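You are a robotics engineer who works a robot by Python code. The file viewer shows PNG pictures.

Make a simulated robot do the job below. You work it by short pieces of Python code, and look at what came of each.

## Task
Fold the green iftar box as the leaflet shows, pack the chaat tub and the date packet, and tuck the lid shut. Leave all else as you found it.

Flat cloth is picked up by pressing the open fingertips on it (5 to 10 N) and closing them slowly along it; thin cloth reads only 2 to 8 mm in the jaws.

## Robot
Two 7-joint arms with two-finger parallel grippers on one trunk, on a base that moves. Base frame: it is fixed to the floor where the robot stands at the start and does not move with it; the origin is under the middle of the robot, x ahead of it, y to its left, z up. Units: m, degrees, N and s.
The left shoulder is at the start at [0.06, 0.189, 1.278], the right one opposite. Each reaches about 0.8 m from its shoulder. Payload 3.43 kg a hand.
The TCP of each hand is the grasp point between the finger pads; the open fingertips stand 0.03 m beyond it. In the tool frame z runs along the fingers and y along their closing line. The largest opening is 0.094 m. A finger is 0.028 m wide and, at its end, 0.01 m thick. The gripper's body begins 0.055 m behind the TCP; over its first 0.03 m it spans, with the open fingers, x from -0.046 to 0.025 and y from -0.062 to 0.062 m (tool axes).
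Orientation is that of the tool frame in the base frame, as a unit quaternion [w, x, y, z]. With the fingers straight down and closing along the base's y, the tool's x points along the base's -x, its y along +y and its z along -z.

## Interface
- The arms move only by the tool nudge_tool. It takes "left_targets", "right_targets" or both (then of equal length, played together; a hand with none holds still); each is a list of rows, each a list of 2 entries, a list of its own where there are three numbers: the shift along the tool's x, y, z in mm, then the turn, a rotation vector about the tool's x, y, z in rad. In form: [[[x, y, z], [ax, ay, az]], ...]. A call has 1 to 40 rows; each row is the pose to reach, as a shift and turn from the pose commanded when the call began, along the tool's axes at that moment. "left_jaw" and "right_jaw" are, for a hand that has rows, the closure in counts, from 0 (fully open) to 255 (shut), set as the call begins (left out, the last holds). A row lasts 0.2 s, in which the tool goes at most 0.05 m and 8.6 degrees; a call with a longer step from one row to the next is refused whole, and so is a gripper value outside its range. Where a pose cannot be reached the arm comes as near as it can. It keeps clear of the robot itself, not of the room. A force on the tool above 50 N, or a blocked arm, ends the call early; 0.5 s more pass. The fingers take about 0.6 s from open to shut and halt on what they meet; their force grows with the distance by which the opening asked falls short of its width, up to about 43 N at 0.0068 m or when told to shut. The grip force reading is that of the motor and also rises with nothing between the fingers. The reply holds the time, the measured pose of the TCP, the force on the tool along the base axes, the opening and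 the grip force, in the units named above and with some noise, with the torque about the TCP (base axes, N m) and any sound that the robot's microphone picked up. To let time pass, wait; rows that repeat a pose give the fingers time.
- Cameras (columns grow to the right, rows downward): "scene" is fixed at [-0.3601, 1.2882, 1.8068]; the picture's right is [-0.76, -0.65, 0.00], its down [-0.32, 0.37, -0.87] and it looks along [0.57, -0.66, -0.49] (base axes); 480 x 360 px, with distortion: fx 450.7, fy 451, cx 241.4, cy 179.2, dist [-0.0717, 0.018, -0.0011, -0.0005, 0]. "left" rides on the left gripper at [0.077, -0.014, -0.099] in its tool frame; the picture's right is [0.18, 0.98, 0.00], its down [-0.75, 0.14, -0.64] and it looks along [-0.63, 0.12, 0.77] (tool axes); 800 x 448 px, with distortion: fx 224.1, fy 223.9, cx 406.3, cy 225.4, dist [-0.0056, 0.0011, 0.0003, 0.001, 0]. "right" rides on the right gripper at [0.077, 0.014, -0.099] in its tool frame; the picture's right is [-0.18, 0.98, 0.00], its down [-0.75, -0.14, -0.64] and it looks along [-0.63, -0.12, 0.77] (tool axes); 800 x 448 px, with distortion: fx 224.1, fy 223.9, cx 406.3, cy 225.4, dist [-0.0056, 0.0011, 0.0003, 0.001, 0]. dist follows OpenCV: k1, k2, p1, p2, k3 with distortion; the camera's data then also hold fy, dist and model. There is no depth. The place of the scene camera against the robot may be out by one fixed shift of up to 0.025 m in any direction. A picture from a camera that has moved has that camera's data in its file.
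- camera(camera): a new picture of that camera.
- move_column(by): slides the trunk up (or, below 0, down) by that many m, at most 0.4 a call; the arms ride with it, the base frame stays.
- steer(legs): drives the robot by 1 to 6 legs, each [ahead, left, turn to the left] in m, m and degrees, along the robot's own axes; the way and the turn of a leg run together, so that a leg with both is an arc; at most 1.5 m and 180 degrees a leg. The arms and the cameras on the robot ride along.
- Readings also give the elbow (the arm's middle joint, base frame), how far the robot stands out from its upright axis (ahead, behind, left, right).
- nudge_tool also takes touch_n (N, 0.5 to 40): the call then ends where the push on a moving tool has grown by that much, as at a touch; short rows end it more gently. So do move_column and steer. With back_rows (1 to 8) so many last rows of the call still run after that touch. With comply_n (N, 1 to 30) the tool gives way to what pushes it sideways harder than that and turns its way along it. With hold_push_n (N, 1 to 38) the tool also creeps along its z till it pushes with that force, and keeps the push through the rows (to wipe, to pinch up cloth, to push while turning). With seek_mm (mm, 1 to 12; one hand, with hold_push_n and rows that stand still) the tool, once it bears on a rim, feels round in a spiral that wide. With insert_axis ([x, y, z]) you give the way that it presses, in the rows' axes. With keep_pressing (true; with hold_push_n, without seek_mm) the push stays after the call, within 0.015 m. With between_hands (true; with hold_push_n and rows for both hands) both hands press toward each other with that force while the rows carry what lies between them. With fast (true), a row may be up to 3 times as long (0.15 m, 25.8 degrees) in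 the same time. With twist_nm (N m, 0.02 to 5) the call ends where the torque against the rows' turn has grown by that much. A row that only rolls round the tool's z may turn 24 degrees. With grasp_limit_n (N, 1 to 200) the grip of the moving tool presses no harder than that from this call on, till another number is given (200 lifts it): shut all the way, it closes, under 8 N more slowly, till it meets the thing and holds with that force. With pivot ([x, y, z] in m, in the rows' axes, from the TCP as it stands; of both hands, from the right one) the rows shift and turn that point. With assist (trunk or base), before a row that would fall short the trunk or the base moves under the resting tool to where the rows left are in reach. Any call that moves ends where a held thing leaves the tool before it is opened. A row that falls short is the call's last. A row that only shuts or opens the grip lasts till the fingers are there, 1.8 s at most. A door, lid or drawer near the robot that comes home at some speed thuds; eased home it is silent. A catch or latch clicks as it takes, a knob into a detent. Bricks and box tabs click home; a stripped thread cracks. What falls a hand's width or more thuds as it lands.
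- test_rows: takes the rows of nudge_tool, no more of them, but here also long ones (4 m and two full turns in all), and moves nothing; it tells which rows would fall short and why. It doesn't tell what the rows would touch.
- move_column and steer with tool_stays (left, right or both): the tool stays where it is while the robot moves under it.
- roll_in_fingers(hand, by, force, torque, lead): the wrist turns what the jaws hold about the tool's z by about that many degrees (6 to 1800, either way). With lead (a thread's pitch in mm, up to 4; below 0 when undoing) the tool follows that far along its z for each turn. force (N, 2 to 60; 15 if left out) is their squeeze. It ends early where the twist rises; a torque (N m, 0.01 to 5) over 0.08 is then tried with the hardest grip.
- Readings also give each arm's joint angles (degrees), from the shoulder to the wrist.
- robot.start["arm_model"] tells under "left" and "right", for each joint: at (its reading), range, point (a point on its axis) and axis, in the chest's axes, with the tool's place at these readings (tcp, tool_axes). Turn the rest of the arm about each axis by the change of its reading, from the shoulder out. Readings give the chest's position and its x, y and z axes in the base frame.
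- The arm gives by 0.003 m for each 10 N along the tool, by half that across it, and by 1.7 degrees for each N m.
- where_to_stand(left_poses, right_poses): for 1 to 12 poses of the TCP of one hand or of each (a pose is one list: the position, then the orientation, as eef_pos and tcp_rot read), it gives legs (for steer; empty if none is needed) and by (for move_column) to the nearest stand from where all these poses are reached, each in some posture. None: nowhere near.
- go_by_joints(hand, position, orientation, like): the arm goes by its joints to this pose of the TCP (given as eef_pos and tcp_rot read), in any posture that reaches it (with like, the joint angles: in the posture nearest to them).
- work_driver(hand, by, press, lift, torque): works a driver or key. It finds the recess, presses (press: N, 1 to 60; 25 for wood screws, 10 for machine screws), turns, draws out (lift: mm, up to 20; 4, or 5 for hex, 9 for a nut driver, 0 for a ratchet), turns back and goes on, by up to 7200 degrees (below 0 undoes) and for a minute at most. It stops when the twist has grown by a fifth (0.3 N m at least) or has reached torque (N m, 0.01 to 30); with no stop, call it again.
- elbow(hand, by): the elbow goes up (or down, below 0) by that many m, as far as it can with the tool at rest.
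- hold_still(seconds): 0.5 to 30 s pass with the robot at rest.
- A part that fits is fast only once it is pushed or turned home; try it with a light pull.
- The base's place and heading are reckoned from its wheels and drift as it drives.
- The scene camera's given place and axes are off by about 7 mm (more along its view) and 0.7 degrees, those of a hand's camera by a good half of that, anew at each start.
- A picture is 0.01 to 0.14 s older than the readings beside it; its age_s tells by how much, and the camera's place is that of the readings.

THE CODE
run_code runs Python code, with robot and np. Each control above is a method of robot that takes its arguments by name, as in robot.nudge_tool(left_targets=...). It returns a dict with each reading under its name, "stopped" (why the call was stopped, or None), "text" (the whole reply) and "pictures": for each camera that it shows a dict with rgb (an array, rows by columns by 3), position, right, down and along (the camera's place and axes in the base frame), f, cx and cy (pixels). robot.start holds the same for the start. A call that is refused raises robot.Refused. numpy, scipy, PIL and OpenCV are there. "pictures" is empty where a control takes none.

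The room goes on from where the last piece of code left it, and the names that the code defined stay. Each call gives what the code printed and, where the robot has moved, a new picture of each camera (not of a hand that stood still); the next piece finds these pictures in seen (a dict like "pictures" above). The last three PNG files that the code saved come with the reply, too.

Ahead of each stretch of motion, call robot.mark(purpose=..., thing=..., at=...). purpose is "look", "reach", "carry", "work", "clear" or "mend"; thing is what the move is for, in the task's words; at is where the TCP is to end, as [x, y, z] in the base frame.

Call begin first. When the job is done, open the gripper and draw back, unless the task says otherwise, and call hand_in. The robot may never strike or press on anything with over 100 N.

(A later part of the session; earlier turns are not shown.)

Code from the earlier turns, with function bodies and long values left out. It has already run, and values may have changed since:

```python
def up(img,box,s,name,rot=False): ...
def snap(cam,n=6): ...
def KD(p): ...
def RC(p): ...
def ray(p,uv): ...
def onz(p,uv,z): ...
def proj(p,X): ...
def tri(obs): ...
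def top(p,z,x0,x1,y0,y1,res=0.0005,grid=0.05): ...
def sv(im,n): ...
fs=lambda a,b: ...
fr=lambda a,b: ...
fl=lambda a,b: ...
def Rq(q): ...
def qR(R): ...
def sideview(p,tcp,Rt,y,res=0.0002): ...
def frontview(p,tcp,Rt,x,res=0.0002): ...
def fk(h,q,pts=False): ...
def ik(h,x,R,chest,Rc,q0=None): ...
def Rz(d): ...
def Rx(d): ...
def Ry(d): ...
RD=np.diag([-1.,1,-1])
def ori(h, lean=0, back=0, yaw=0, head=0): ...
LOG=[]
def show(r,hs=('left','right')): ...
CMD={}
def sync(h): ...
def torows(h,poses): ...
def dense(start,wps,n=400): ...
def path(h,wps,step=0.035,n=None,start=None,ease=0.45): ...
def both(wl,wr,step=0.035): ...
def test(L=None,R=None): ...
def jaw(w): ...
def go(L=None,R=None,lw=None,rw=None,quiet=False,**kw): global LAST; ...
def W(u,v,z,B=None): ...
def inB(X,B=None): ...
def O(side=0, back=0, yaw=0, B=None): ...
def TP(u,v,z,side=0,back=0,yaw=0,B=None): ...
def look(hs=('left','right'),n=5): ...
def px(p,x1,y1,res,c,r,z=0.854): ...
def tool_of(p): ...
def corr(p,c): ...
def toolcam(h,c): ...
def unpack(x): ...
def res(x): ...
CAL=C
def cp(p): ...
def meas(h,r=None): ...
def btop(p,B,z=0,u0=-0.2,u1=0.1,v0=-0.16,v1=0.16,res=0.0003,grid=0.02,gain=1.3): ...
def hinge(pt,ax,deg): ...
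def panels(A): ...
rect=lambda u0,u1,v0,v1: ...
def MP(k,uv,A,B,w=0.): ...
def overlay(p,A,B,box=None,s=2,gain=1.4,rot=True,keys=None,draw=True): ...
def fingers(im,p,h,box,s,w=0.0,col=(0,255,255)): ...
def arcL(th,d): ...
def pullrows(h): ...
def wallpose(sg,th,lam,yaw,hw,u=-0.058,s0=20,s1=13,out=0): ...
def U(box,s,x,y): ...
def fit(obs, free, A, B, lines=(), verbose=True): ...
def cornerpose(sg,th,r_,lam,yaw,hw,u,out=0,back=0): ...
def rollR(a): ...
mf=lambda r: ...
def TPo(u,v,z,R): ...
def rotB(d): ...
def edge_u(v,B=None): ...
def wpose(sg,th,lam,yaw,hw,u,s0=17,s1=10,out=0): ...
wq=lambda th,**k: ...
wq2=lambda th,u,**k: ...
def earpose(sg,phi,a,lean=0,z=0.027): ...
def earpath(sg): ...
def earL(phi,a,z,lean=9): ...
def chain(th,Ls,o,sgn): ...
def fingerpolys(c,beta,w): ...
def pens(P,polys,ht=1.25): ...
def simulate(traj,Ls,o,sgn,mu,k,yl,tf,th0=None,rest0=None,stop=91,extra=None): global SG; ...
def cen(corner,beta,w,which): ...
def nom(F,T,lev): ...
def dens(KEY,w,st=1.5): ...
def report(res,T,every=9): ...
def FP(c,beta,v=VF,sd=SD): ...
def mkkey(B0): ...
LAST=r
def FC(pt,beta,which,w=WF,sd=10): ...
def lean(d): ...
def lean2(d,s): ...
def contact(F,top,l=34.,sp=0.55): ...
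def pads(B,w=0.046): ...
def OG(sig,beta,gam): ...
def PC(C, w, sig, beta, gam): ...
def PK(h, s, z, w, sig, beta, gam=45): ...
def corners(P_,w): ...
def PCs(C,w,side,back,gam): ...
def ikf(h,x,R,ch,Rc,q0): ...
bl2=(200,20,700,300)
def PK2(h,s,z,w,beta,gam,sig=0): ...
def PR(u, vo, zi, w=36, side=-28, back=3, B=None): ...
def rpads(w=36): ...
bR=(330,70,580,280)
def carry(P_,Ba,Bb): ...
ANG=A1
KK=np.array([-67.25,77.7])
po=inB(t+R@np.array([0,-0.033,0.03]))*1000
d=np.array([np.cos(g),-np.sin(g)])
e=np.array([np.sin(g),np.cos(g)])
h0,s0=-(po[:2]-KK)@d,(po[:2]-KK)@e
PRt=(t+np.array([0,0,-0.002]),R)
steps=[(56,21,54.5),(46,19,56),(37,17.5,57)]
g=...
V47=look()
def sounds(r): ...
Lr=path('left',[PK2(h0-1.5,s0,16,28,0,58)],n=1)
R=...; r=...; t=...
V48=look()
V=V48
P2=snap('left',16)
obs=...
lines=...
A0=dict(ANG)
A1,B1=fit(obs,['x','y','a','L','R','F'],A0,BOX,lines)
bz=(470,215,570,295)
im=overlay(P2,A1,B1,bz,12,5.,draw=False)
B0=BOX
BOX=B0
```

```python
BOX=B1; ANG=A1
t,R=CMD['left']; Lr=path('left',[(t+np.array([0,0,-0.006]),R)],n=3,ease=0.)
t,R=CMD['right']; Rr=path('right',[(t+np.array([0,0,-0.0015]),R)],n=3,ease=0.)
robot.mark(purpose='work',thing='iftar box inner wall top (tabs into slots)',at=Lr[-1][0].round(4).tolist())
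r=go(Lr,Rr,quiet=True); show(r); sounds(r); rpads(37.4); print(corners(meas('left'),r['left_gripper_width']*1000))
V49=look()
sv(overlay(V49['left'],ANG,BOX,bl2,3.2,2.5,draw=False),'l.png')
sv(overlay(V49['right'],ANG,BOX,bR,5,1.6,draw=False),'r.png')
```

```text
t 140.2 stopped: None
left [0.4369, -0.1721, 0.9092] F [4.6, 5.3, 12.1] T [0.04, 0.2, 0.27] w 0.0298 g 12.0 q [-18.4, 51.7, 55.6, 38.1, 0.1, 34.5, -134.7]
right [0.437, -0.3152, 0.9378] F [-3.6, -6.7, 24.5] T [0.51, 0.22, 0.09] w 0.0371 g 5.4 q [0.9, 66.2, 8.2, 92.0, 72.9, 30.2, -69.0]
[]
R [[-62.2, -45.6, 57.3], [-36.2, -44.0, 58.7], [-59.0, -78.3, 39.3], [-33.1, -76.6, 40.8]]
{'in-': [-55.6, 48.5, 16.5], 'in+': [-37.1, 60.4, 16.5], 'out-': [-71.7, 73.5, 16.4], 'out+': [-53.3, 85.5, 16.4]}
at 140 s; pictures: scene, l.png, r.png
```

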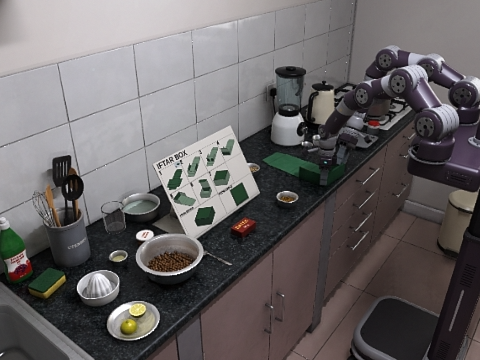

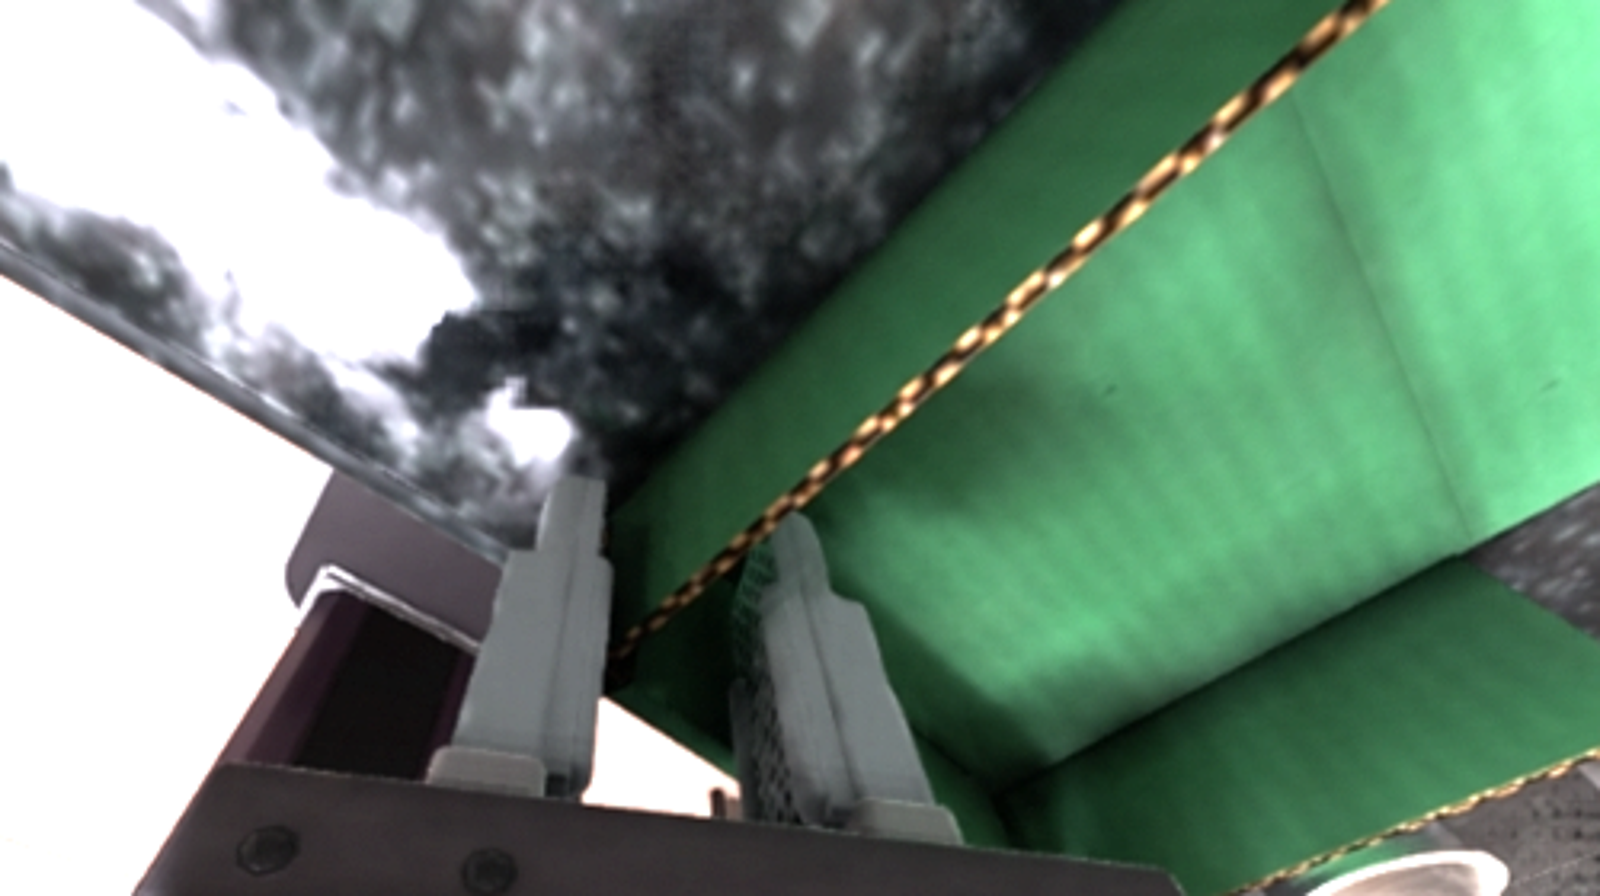

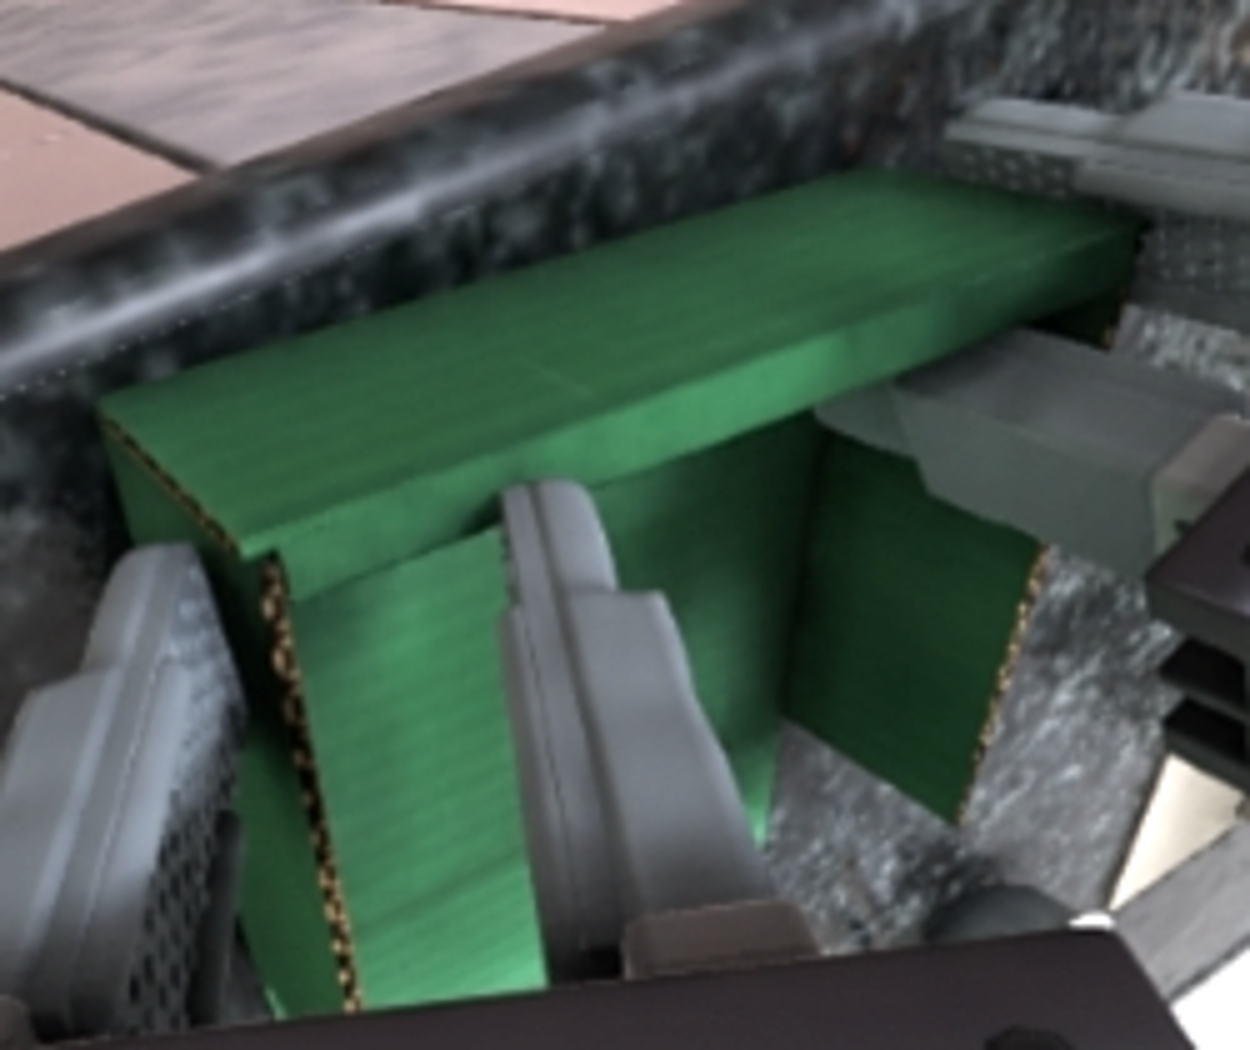

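```python
print(r['text']); 
keys=set()
for L in LOG: keys|=set(L.keys())
print(keys)
rs=[robot.camera(camera='right') for i in range(12)]
print(rs[0]['text']); print([k for k in rs[0]])
print(np.array([meas('right')[0] for i in range(5)]).round(4))
print(CAL)
P=snap('right',16); P['hand']='right'
sv(np.hstack([overlay(P,ANG,BOX,(360,160,420,210),14,2.2,draw=False),overlay(P,ANG,BOX,(520,95,580,145),14,3.2,draw=False)]),'r.png')
P2=snap('left',16); P2['hand']='left'
sv(overlay(P2,ANG,BOX,(370,180,450,260),12,9.,draw=False),'l.png')
```

```text
clock: 140.2
left_eef_pos: [0.4369, -0.1721, 0.9092]
left_tcp_rot: [0.001, 0.965, 0.261, 0.003]
left_force: [4.6, 5.3, 12.1]
left_wrist_torque: [0.04, 0.2, 0.27]
left_gripper_width: 0.0298
left_grip_force: 12.0
left_joint angles: [-18.4, 51.7, 55.6, 38.1, 0.1, 34.5, -134.7]
left_elbow: [0.2592, -0.124, 1.3168]
right_eef_pos: [0.437, -0.3152, 0.9378]
right_tcp_rot: [0.025, -0.017, 0.968, 0.249]
right_force: [-3.6, -6.7, 24.5]
right_wrist_torque: [0.51, 0.22, 0.09]
right_gripper_width: 0.0371
right_grip_force: 5.4
right_joint angles: [0.9, 66.2, 8.2, 92.0, 72.9, 30.2, -69.0]
right_elbow: [0.3321, -0.4189, 1.369]
left joints allow a turn about the tool's z of: [30.0, -300.0]
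right joints allow a turn about the tool's z of: [240.0, -130.0]
trunk travel left (down, up): [-0.87, 0.12]
robot x, y, heading: [-0.047, -0.2469, 3.2]
stands out: [0.574, 0.247, 0.271, 0.264]
chest position: [-0.046, -0.2475, 1.2972]
chest axes: [[0.9983, 0.0584, 0.0006], [-0.0584, 0.9983, 0.0004], [-0.0006, -0.0005, 1.0]]
{'left_eef_pos', 'stopped in row 3 (right hand)', 'right_grip_force', 'stands out', 'left_tcp_rot', 'stopped in row 8 (left hand)', 'stopped in row 9 (left hand)', 'left_grip_force', 'trunk travel left (down, up)', 'right_elbow', 'left_force', 'left_mean force', "left joints allow a turn about the tool's z of", 'clock', 'left_gripper_width', 'left_still pressing with', 'chest position', 'text', 'right_still pressing with', 'right_mean force', 'stopped', 'left_joint angles', 'right_eef_pos', 'right_force', "right joints allow a turn about the tool's z of", 'right_wrist_torque', 'chest axes', 'left_elbow', 'right_tcp_rot', 'stopped in row 4 (left hand)', 'left_wrist_torque', 'robot x, y, heading', 'right_joint angles', 'right_gripper_width'}
taken
['stopped', 'text', 'taken', 'pictures']
[[ 0.4376 -0.3167  0.9401]
 [ 0.4376 -0.3167  0.9401]
 [ 0.4376 -0.3167  0.9401]
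 [ 0.4376 -0.3167  0.9401]
 [ 0.4376 -0.3167  0.9401]]
{'right': array([-0.00320363,  0.00146851,  0.00092464, -0.00315579, -0.00410709,
        0.00216693]), 'left': array([-8.90961814e-06, -1.98288140e-03, -9.02625914e-05,  7.76378188e-03,
        4.50937673e-03, -3.98551725e-03])}
at 140 s; pictures: r.png, l.png
```

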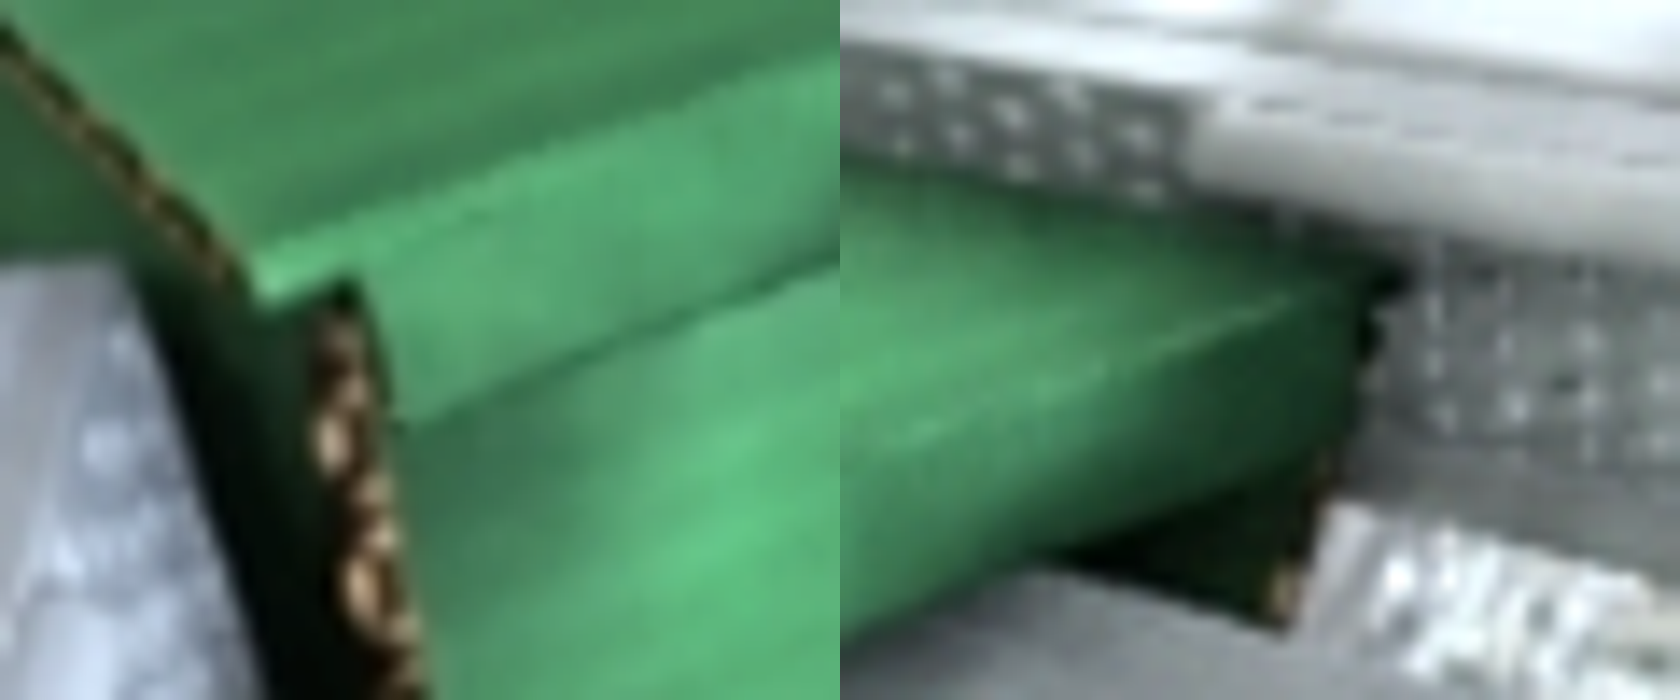

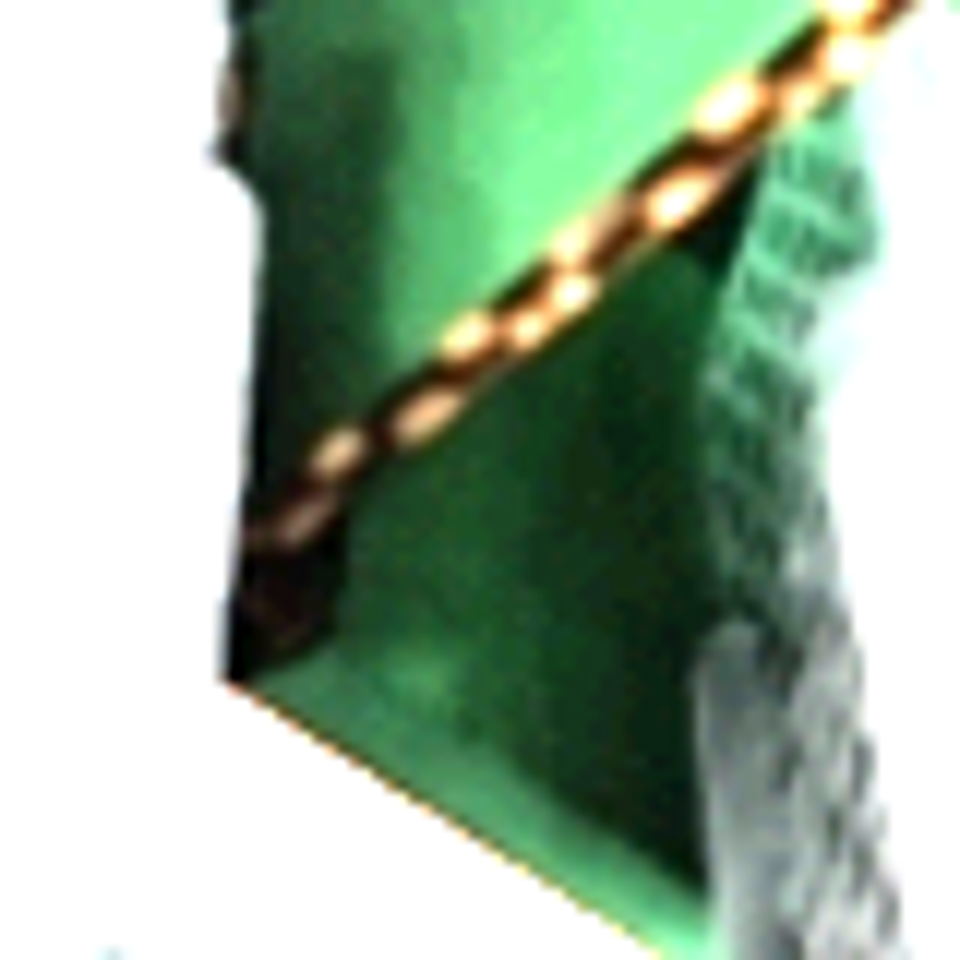

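```python
t,R=CMD['left']; Lr=[(t+np.array([0,0,-0.0005]),R),(t+np.array([0,0,-0.001]),R),(t+np.array([0,0,-0.001]),R)]
r=go(Lr,None,quiet=True,grasp_limit_n=4); show(r); sounds(r); rpads(37.4); print(corners(meas('left'),r['left_gripper_width']*1000))
P=snap('right',16); P['hand']='right'
sv(np.hstack([overlay(P,ANG,BOX,(360,160,420,210),14,2.2,draw=False),overlay(P,ANG,BOX,(520,95,580,145),14,3.2,draw=False)]),'r.png')
P2=snap('left',16); P2['hand']='left'
sv(np.hstack([overlay(P2,ANG,BOX,(370,180,450,260),10,9.,draw=False),overlay(P2,ANG,BOX,(470,215,550,295),10,6.,draw=False)]),'l.png')
```

```text
t 141.0 stopped: None
left [0.4373, -0.1715, 0.9048] F [4.7, 3.1, 5.7] T [-0.05, 0.02, 0.06] w 0.0303 g 5.1 q [-18.4, 52.5, 55.4, 37.7, -0.1, 34.2, -134.9]
right [0.4388, -0.3153, 0.9355] F [-5.0, -5.7, 21.9] T [0.52, 0.29, 0.07] w 0.0372 g 5.6 q [0.8, 66.2, 8.3, 92.1, 73.0, 30.0, -69.0]
['heard: click, click']
R [[-62.4, -46.6, 55.1], [-36.5, -44.9, 56.5], [-59.4, -79.2, 37.2], [-33.5, -77.6, 38.6]]
{'in-': [-56.3, 48.9, 9.9], 'in+': [-37.7, 60.7, 9.9], 'out-': [-72.5, 74.5, 9.8], 'out+': [-54.0, 86.3, 9.9]}
at 141 s; pictures: scene, left, r.png, l.png
```

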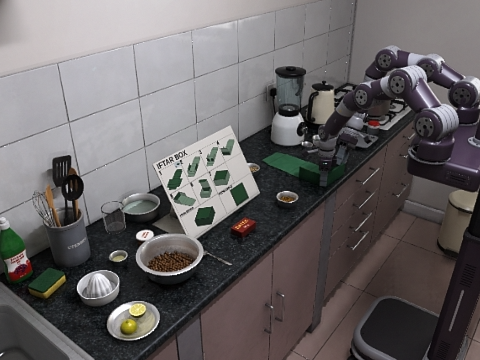

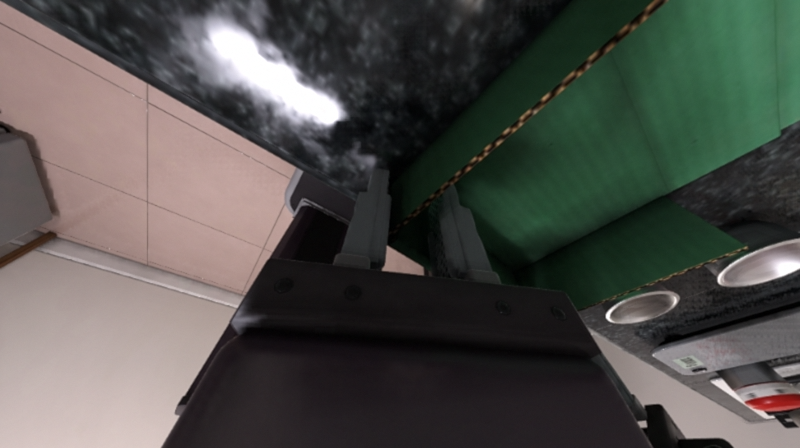

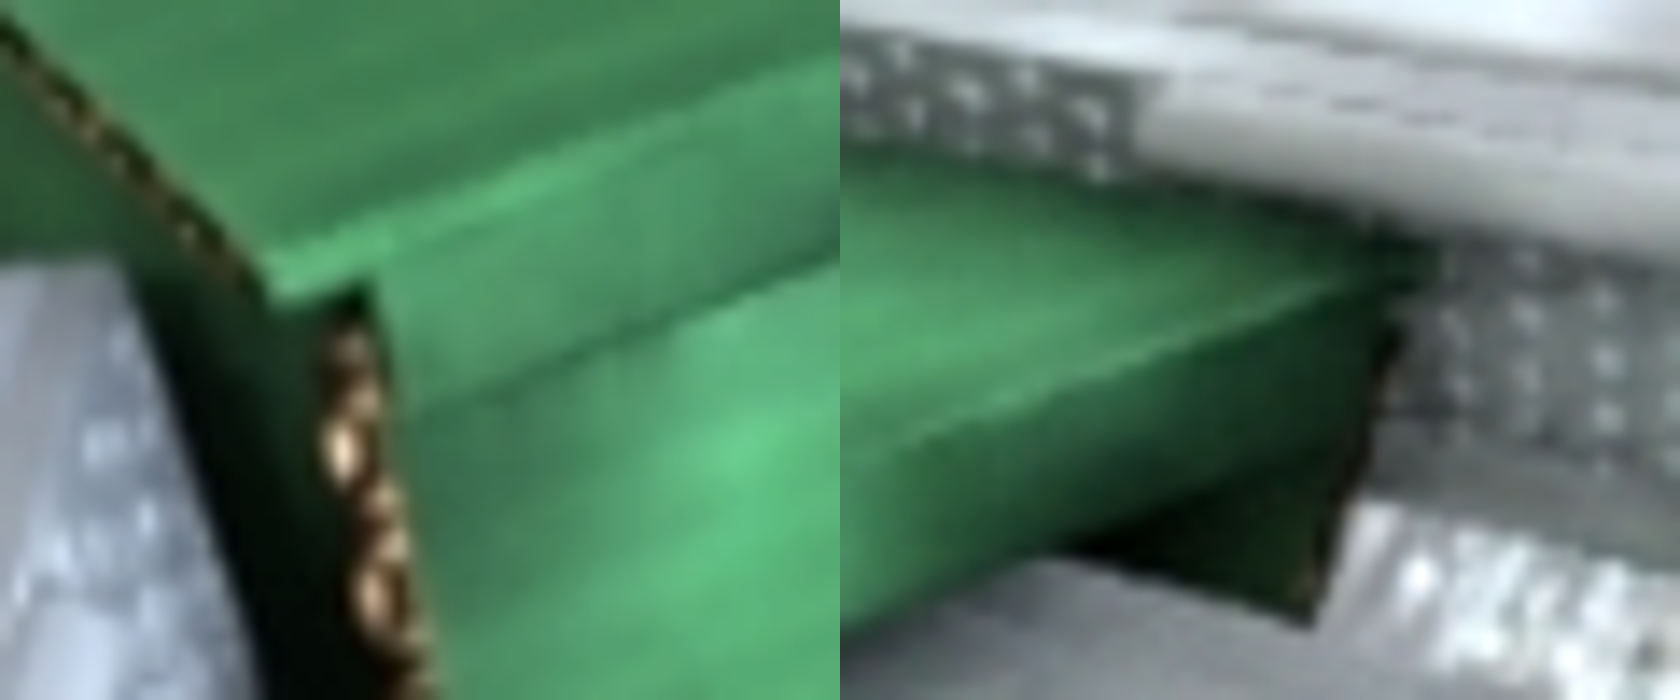

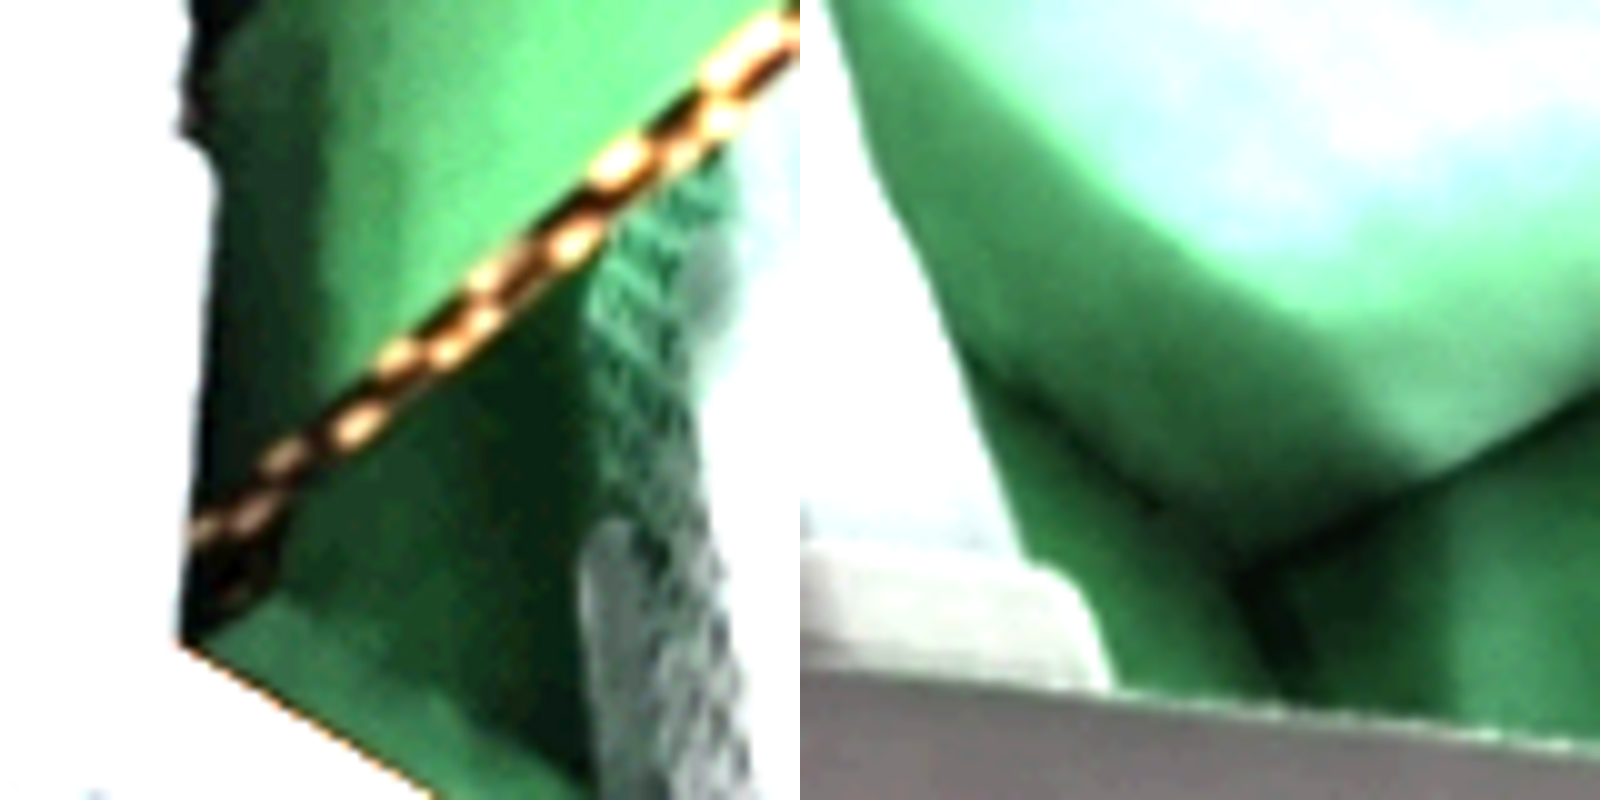

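```python
ANG=dict(L=90.,R=90.,eL=90.,eR=90.,F=90.,S=90.,I=90.,B=0.,D=0.,T=0.)
def H4(t,R):
    T=np.eye(4); T[:3,:3]=R; T[:3,3]=t; return T
def TB(phi=0,du=0,dz=0,B=None,dv=0):
    # tray tipped by phi about its front bottom edge, shifted by du, dz (m)
    B=B or BOX; E=np.array([-0.06725,0,-0.0025])
    return H4(np.r_[B['c'],B['z']],Rz(B['a']))@H4(E+[du,dv,dz],Ry(-phi))@H4(-E,np.eye(3))
def PM(k,A):
    T=panels(A)[k].copy(); T[:3,3]/=1000; return T
def tp(T): return T[:3,3].copy(),T[:3,:3].copy()
HL=np.linalg.inv(TB())@H4(*TP(-0.0625,0.036,0.024,25,0,-90))
def HRm(v=-0.025,side=-8,d=0.013):
    # right hand on the tuck flap (flat blank frame): fingertips d beyond the crease, pointing at the crease
    R=Ry(90)@Rx(-side)@Rz(90)@RD; return H4(np.array([0.246+d,v,-0.00125])-R[:,2]*0.03,R)
HR=HRm(); print(HR.round(3))
ch=np.array(LAST['chest position']); Rc=np.array(LAST['chest axes']).T
def trace(h,poses,q=None):
    q=np.array(LAST[h+'_joint angles']) if q is None else q
    for p_,R_ in poses:
        q,e=ikf(h,p_,R_,ch,Rc,q); print(h,p_.round(3),R_[:,2].round(2),q.round(),round(e,1))
    return q
Lw=[tp(TB()@HL)]+[tp(TB(f,-0.0*f/70,0.01)@HL) for f in (15,30,45,60,70)]
trace('left',path('left',Lw,step=0.1))
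def RP(phi,B_,D,T,du=0,dz=0):
    A=dict(ANG,B=B_,D=D,T=T); return tp(TB(phi,du,dz)@PM('T',A)@HR)
Rw=[TP(-0.05,-0.11,0.12,-22,10,40),TP(-0.02,-0.12,0.28,-12,22,85),RP(70,3,0,42,0,0.01),RP(35,45,15,40,0,0.01),RP(0,85,25,40),RP(0,65,20,75),RP(0,45,15,110)]
trace('right',path('right',Rw,step=0.09));
```

```text
[[-0.139 -0.    -0.99   0.289]
 [-0.99   0.     0.139 -0.029]
 [ 0.     1.    -0.    -0.001]
 [ 0.     0.     0.     1.   ]]
left [ 0.437 -0.178  0.904] [-0.03 -0.06 -1.  ] [ -17.   54.   54.   37.    6.   36. -133.] 0.0
left [ 0.436 -0.183  0.905] [-0.06 -0.14 -0.99] [ -16.   55.   54.   36.   14.   38. -130.] 0.0
left [ 0.435 -0.188  0.908] [-0.07 -0.24 -0.97] [ -14.   54.   54.   36.   23.   39. -127.] 0.0
left [ 0.432 -0.191  0.912] [-0.05 -0.34 -0.94] [ -12.   52.   57.   37.   34.   39. -124.] 0.0
left [ 0.426 -0.192  0.918] [ 0.04 -0.42 -0.9 ] [ -10.   46.   66.   38.   47.   35. -127.] 0.0
left [ 0.41  -0.191  0.925] [ 0.29 -0.44 -0.85] [ -11.   29.   93.   30.   77.   24. -160.] 0.0
left [ 0.397 -0.191  0.919] [ 0.5  -0.44 -0.74] [ -12.   34.   93.   24.   84.   22. -170.] 62.6
left [ 0.386 -0.19   0.911] [ 0.67 -0.45 -0.59] [ -13.   47.   93.    4.   82.   21. -170.] 123.3
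left [ 0.379 -0.19   0.902] [ 0.77 -0.46 -0.44] [ -16.   46.   93.    4.   82.   16. -170.] 174.7
left [ 0.375 -0.19   0.895] [ 0.83 -0.46 -0.31] [ -19.   45.   93.    4.   81.   11. -170.] 214.7
right [ 0.434 -0.328  0.943] [ 0.06  0.44 -0.9 ] [  1.  63.  11.  94.  74.  27. -78.] 0.0
right [ 0.431 -0.343  0.962] [ 0.09  0.41 -0.91] [  2.  57.  14.  97.  76.  25. -91.] 0.0
right [ 0.429 -0.356  0.987] [ 0.13  0.39 -0.91] [   4.   49.   18.   99.   78.   23. -106.] 0.0
right [ 0.429 -0.363  1.019] [ 0.18  0.36 -0.92] [   4.   41.   22.  102.   80.   21. -119.] 0.0
right [ 0.432 -0.365  1.064] [ 0.23  0.29 -0.93] [   2.   33.   20.  107.   73.   17. -123.] 0.0
right [ 0.439 -0.367  1.117] [ 0.29  0.24 -0.93] [   0.   28.   14.  113.   59.   15. -121.] 0.0
right [ 0.45  -0.368  1.164] [ 0.36  0.2  -0.91] [  -1.   24.    8.  116.   44.   14. -119.] 0.0
right [ 0.482 -0.312  1.199] [ 0.4   0.15 -0.9 ] [-10.  27.   2. 109.  10.  17. -82.] 0.0
right [ 0.499 -0.273  1.199] [ 0.53  0.12 -0.84] [-17.  19.  21.  97. -26.  11. -45.] 0.0
right [ 0.498 -0.273  1.149] [ 0.73  0.11 -0.68] [-20.  27.  20. 109.  27. -25. -97.] 0.0
right [ 0.484 -0.272  1.074] [ 0.82  0.1  -0.56] [-23.  37.  30. 106.  20. -50. -87.] 0.0
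right [ 0.518 -0.274  1.053] [ 0.91  0.1  -0.4 ] [-21.  47.  31.  96.  19. -62. -88.] 0.0
right [ 0.575 -0.276  1.043] [ 0.96  0.1  -0.28] [-18.  58.  28.  84.  17. -64. -91.] 0.0
right [ 0.614 -0.278  1.017] [ 0.98  0.1  -0.17] [-16.  71.  24.  70.  15. -65. -93.] 0.0
at 141 s; pictures: none, as the robot has not moved
```

```python
for s in (4,6,8,10,13):
    HL=np.linalg.inv(TB())@H4(*TP(-0.0625,0.048,0.024,s,0,-90))
    Lw=[PK2(0,0,16,30,0,40),tp(TB()@HL)]+[tp(TB(f,0,0.008)@HL) for f in (8,16,24,32,40,48,56,62,68)]+[tp(TB(f,0,0.008)@HL) for f in (60,52,44,36,28,20,12,4)]+[tp(TB()@HL)]
    print(s); test(Lw)
    q=np.array(LAST['left_joint angles']); out=[]
    for p_,R_ in path('left',Lw,step=0.05):
        q,e=ikf('left',p_,R_,ch,Rc,q); out.append((int(q[2]),int(q[4]),int(q[5]),int(q[6])))
    print(out[::2])
```

```text
4
every row is in reach
[(55, 0, 34, -131), (55, 0, 34, -121), (55, 1, 34, -110), (55, 4, 34, -98), (56, 6, 33, -85), (70, 1, 10, -77), (81, 19, -16, -92), (91, 19, -42, -88), (92, 22, -65, -87), (92, 20, -54, -87), (86, 18, -32, -89), (76, 20, -11, -93), (54, 3, 4, -78), (47, 8, 21, -83)]
6
every row is in reach
[(55, 0, 34, -131), (55, 0, 34, -121), (55, 2, 34, -111), (55, 6, 34, -100), (56, 10, 33, -89), (71, 13, 11, -89), (78, 8, -18, -83), (87, 13, -44, -85), (90, 18, -67, -85), (89, 15, -56, -85), (83, 11, -34, -84), (75, 6, -11, -81), (70, 14, 9, -90), (60, 11, 25, -87)]
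8
left hand would fall short: row 6, 7, 8, 9, 10, 11, 12, 13, 14, 15, 16 (row 6: joint 3 at its end (1 is at the shoulder); short by 0.008 m and 9.0 degrees; another posture of the arm reaches the last pose; with assist the robot looks for a place from which the rows are in reach)
[(55, 0, 34, -131), (55, 0, 34, -121), (55, 3, 34, -112), (55, 8, 34, -102), (57, 13, 32, -93), (74, 22, 13, -99), (92, 0, -11, -76), (92, 9, -42, -83), (92, 14, -66, -85), (92, 11, -56, -84), (86, 6, -33, -81), (76, -5, -12, -70), (26, -44, -6, -32), (-8, -146, -12, 68)]
10
left hand would fall short: row 6, 7, 8, 9, 10, 11, 12, 13, 14, 15, 16 (row 6: joint 3 at its end (1 is at the shoulder); short by 0.009 m and 9.0 degrees; another posture of the arm reaches the last pose; with assist the robot looks for a place from which the rows are in reach)
[(55, 0, 34, -131), (55, 0, 34, -121), (55, 3, 34, -113), (55, 10, 34, -105), (57, 17, 33, -97), (77, 29, 14, -107), (85, -10, -16, -67), (92, 4, -42, -81), (92, 9, -67, -84), (92, 7, -57, -83), (85, 1, -34, -78), (73, -14, -15, -63), (27, -53, -8, -25), (-5, -137, -13, 58)]
13
left hand would fall short: row 6, 7, 8, 9, 10, 11, 12, 13, 14, 15, 16 (row 6: joint 3 at its end (1 is at the shoulder); short by 0.009 m and 9.0 degrees; another posture of the arm reaches the last pose; with assist the robot looks for a place from which the rows are in reach)
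[(55, 0, 34, -131), (55, 0, 34, -121), (55, 5, 35, -114), (56, 12, 34, -108), (58, 21, 33, -103), (79, 37, 17, -116), (92, 90, 7, -169), (92, 89, 2, -169), (92, 3, -67, -83), (91, 0, -58, -81), (85, -6, -36, -74), (70, -25, -18, -55), (30, -62, -11, -18), (0, -127, -15, 47)]
at 141 s; pictures: scene
```

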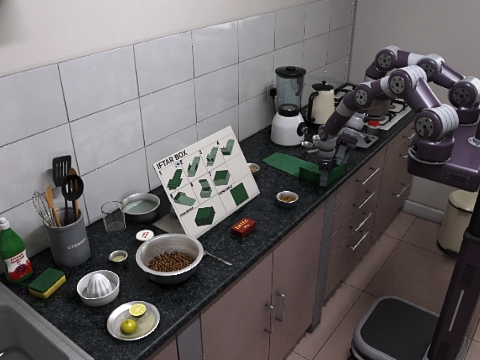

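```python
sync('left')
def PG(u,v,z,gam,side=0): return TP(u/1000,v/1000,z/1000,side,0,-90-gam)
Lw=[PG(-58,64,14,52),PG(-62.5,58,19,38,1.5),PG(-62.5,53,23,18,3),PG(-62.5,51,24,0,4)]
Lr=path('left',Lw,step=0.045)
for p_ in Lr: print(corners(p_,46))
robot.mark(purpose='reach',thing='iftar box front wall',at=Lr[-1][0].round(4).tolist())
r=go(Lr,None,lw=0.046,grasp_limit_n=25); show(r,['right'])
V50=look()
sv(fingers(overlay(V50['left'],ANG,BOX,bl2,3.2,1.6),V50['left'],'left',np.array(bl2),3.2,0.046),'l.png')
sv(overlay(V50['right'],ANG,BOX,bR,5,1.6),'r.png')
```

```text
{'in-': [-52.5, 39.9, 13.0], 'in+': [-34.7, 52.9, 13.0], 'out-': [-79.7, 77.0, 13.0], 'out+': [-62.0, 90.0, 13.0]}
{'in-': [-52.5, 37.7, 15.7], 'in+': [-36.0, 52.3, 15.6], 'out-': [-83.0, 72.2, 15.5], 'out+': [-66.5, 86.8, 15.4]}
{'in-': [-52.3, 36.0, 18.1], 'in+': [-37.4, 52.2, 17.8], 'out-': [-86.2, 67.0, 17.6], 'out+': [-71.3, 83.3, 17.3]}
{'in-': [-50.3, 35.0, 20.2], 'in+': [-37.4, 52.8, 19.7], 'out-': [-87.6, 61.9, 19.4], 'out+': [-74.7, 79.7, 18.9]}
{'in-': [-47.7, 34.6, 22.0], 'in+': [-37.1, 53.9, 21.3], 'out-': [-88.0, 56.8, 21.2], 'out+': [-77.4, 76.0, 20.5]}
{'in-': [-45.3, 34.9, 23.4], 'in+': [-37.1, 55.3, 22.5], 'out-': [-88.0, 52.0, 22.7], 'out+': [-79.8, 72.4, 21.7]}
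{'in-': [-43.2, 36.0, 24.1], 'in+': [-37.4, 57.2, 23.0], 'out-': [-87.6, 48.0, 23.5], 'out+': [-81.8, 69.2, 22.3]}
{'in-': [-41.5, 37.3, 24.6], 'in+': [-38.1, 59.0, 23.2], 'out-': [-87.0, 44.6, 24.1], 'out+': [-83.5, 66.2, 22.8]}
{'in-': [-40.3, 38.8, 24.7], 'in+': [-38.8, 60.7, 23.3], 'out-': [-86.2, 41.9, 24.6], 'out+': [-84.7, 63.8, 23.1]}
{'in-': [-39.5, 40.0, 24.8], 'in+': [-39.5, 62.0, 23.2], 'out-': [-85.5, 40.0, 24.8], 'out+': [-85.5, 62.0, 23.2]}
t 143.3 stopped: None
left [0.4261, -0.1878, 0.9164] F [-0.5, -0.5, 0.3] T [0.01, 0.0, 0.01] w 0.0463 g 0.1 q [-18.9, 48.7, 56.0, 42.5, 7.1, 32.3, -83.4]
  err mm [-2.4 -1.1 -1.4] deg [ 0.   0.2 -0.5]
  >> left joints allow a turn about the tool's z of: [90.0, -250.0]
t 143.3 stopped: None
right [0.4371, -0.3158, 0.9355] F [-1.3, -5.0, 20.3] T [0.5, 0.25, 0.01] w 0.0374 g 5.1 q [0.8, 66.3, 8.2, 91.9, 73.1, 30.1, -69.0]
at 143 s; pictures: scene, left, l.png, r.png
```

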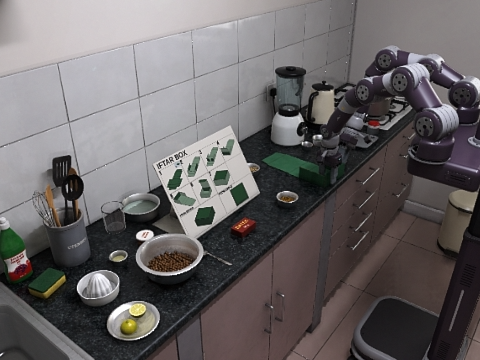

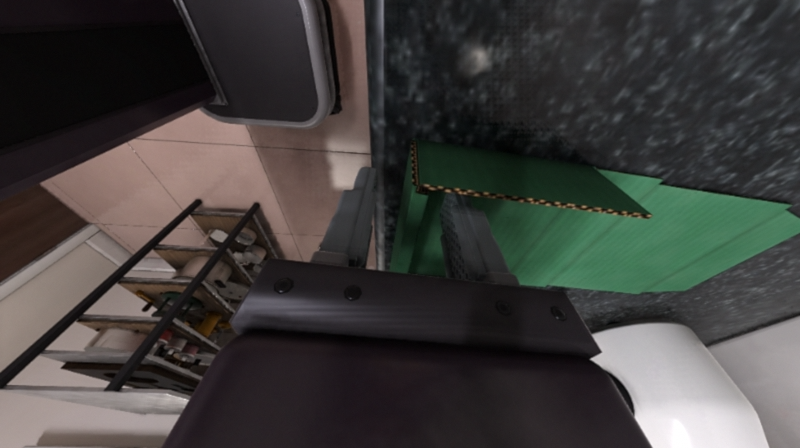

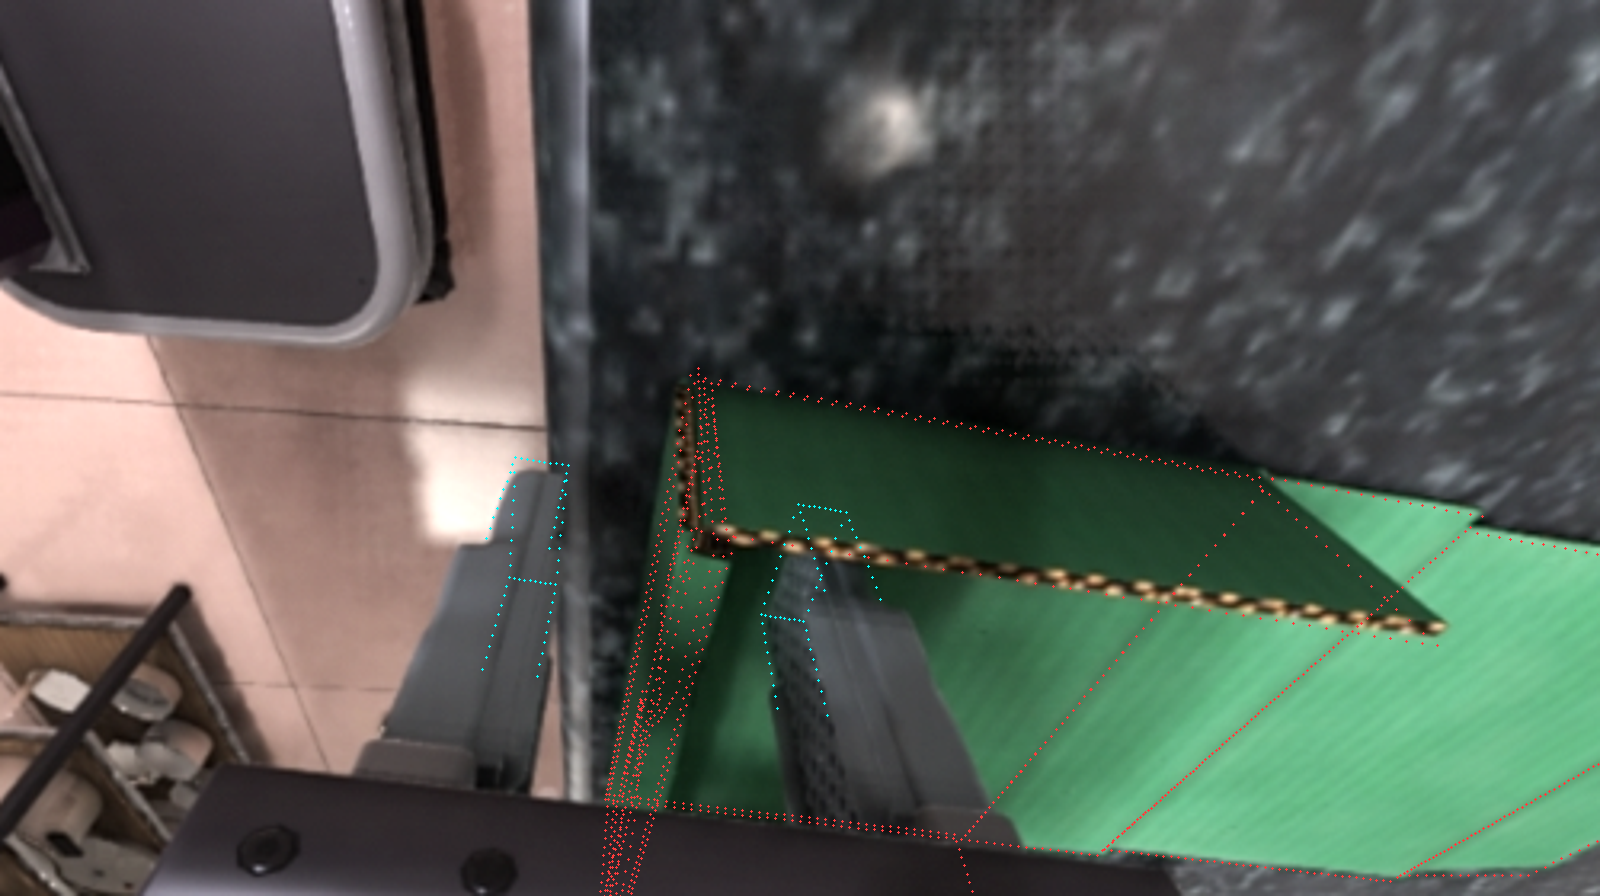

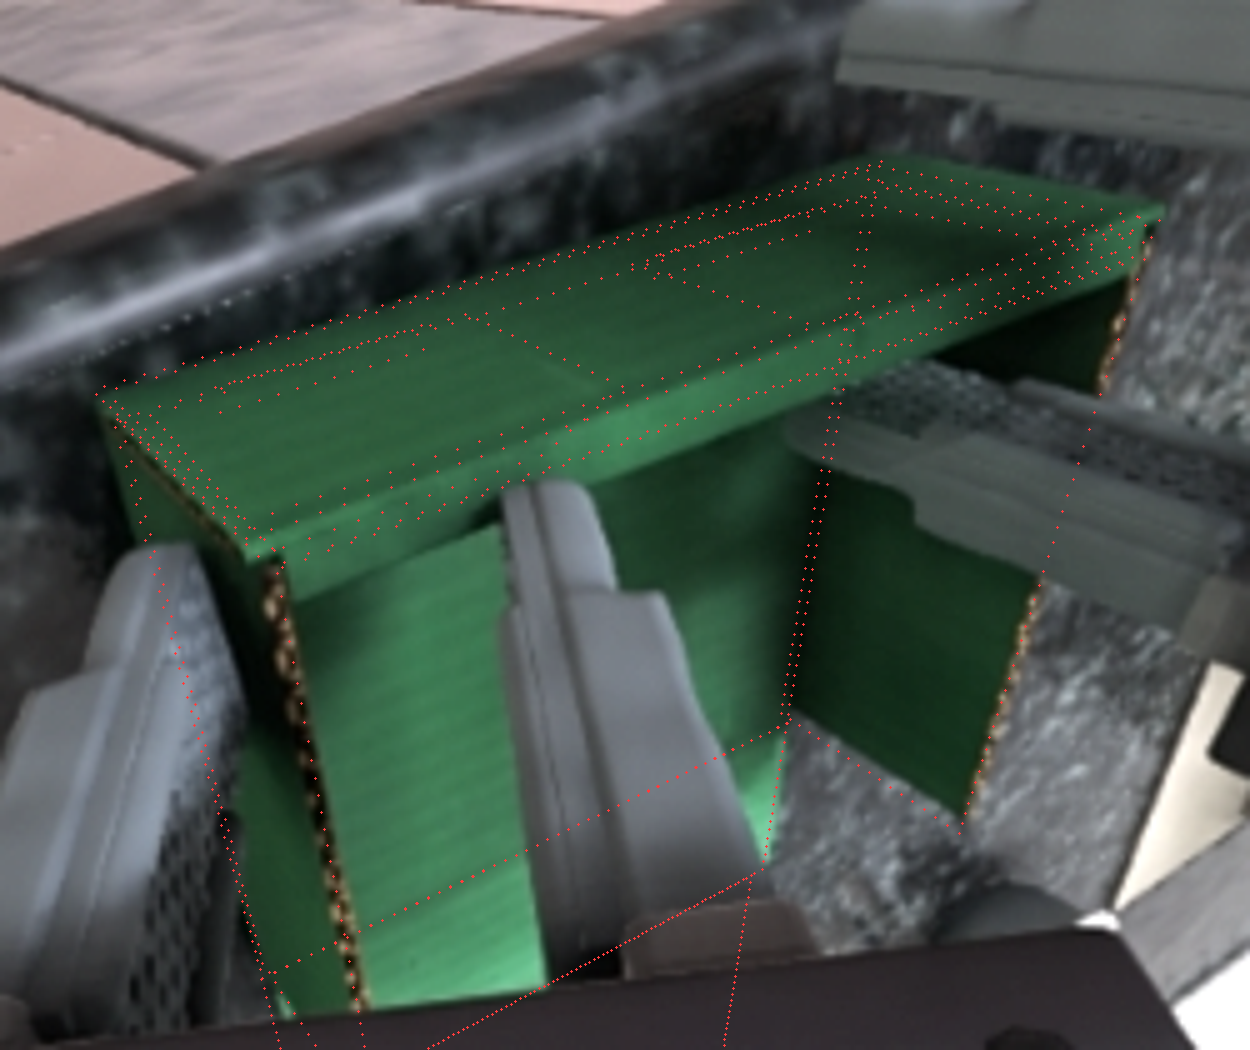

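```python
sync('left'); Lr=path('left',[PG(-62.3,51,24,0,4)],n=1)
wr=[TP(-0.054,-0.066,0.07,-28,4,2),TP(-0.055,-0.10,0.11,-24,9,18)]
Rr=[CMD['right']]+path('right',wr,step=0.045,ease=0.3); Lr=Lr*len(Rr)
robot.mark(purpose='reach',thing='iftar box front wall',at=Lr[-1][0].round(4).tolist())
r=go(Lr,Rr,lw=0.0,grasp_limit_n=25)
V51=look()
sv(fingers(overlay(V51['left'],ANG,BOX,(300,80,800,330),3.2,1.6),V51['left'],'left',np.array((300,80,800,330)),3.2,r['left_gripper_width']),'l.png')
sv(overlay(V51['right'],ANG,BOX,(280,60,600,300),4.5,1.6),'r.png')
```

```text
t 145.5 stopped: None
left [0.429, -0.1881, 0.916] F [-0.4, -0.5, 0.2] T [-0.02, 0.05, 0.01] w 0.0134 g 24.7 q [-18.9, 48.6, 55.8, 42.6, 6.9, 32.5, -82.3]
right [0.4252, -0.3486, 1.0001] F [-0.5, 0.7, -0.1] T [0.05, 0.0, 0.0] w 0.0357 g 0.1 q [3.4, 45.9, 19.6, 102.5, 86.3, 24.0, -101.6]
  err mm [ 0.9 -2.1 -0.4] deg [0.2 0.2 0.5]
  err mm [-0.8  3.5 -0.9] deg [ 0.3 -0.4  0.3]
  >> left joints allow a turn about the tool's z of: [90.0, -250.0]
  >> right joints allow a turn about the tool's z of: [280.0, -120.0]
at 146 s; pictures: scene, right, left, l.png, r.png
```

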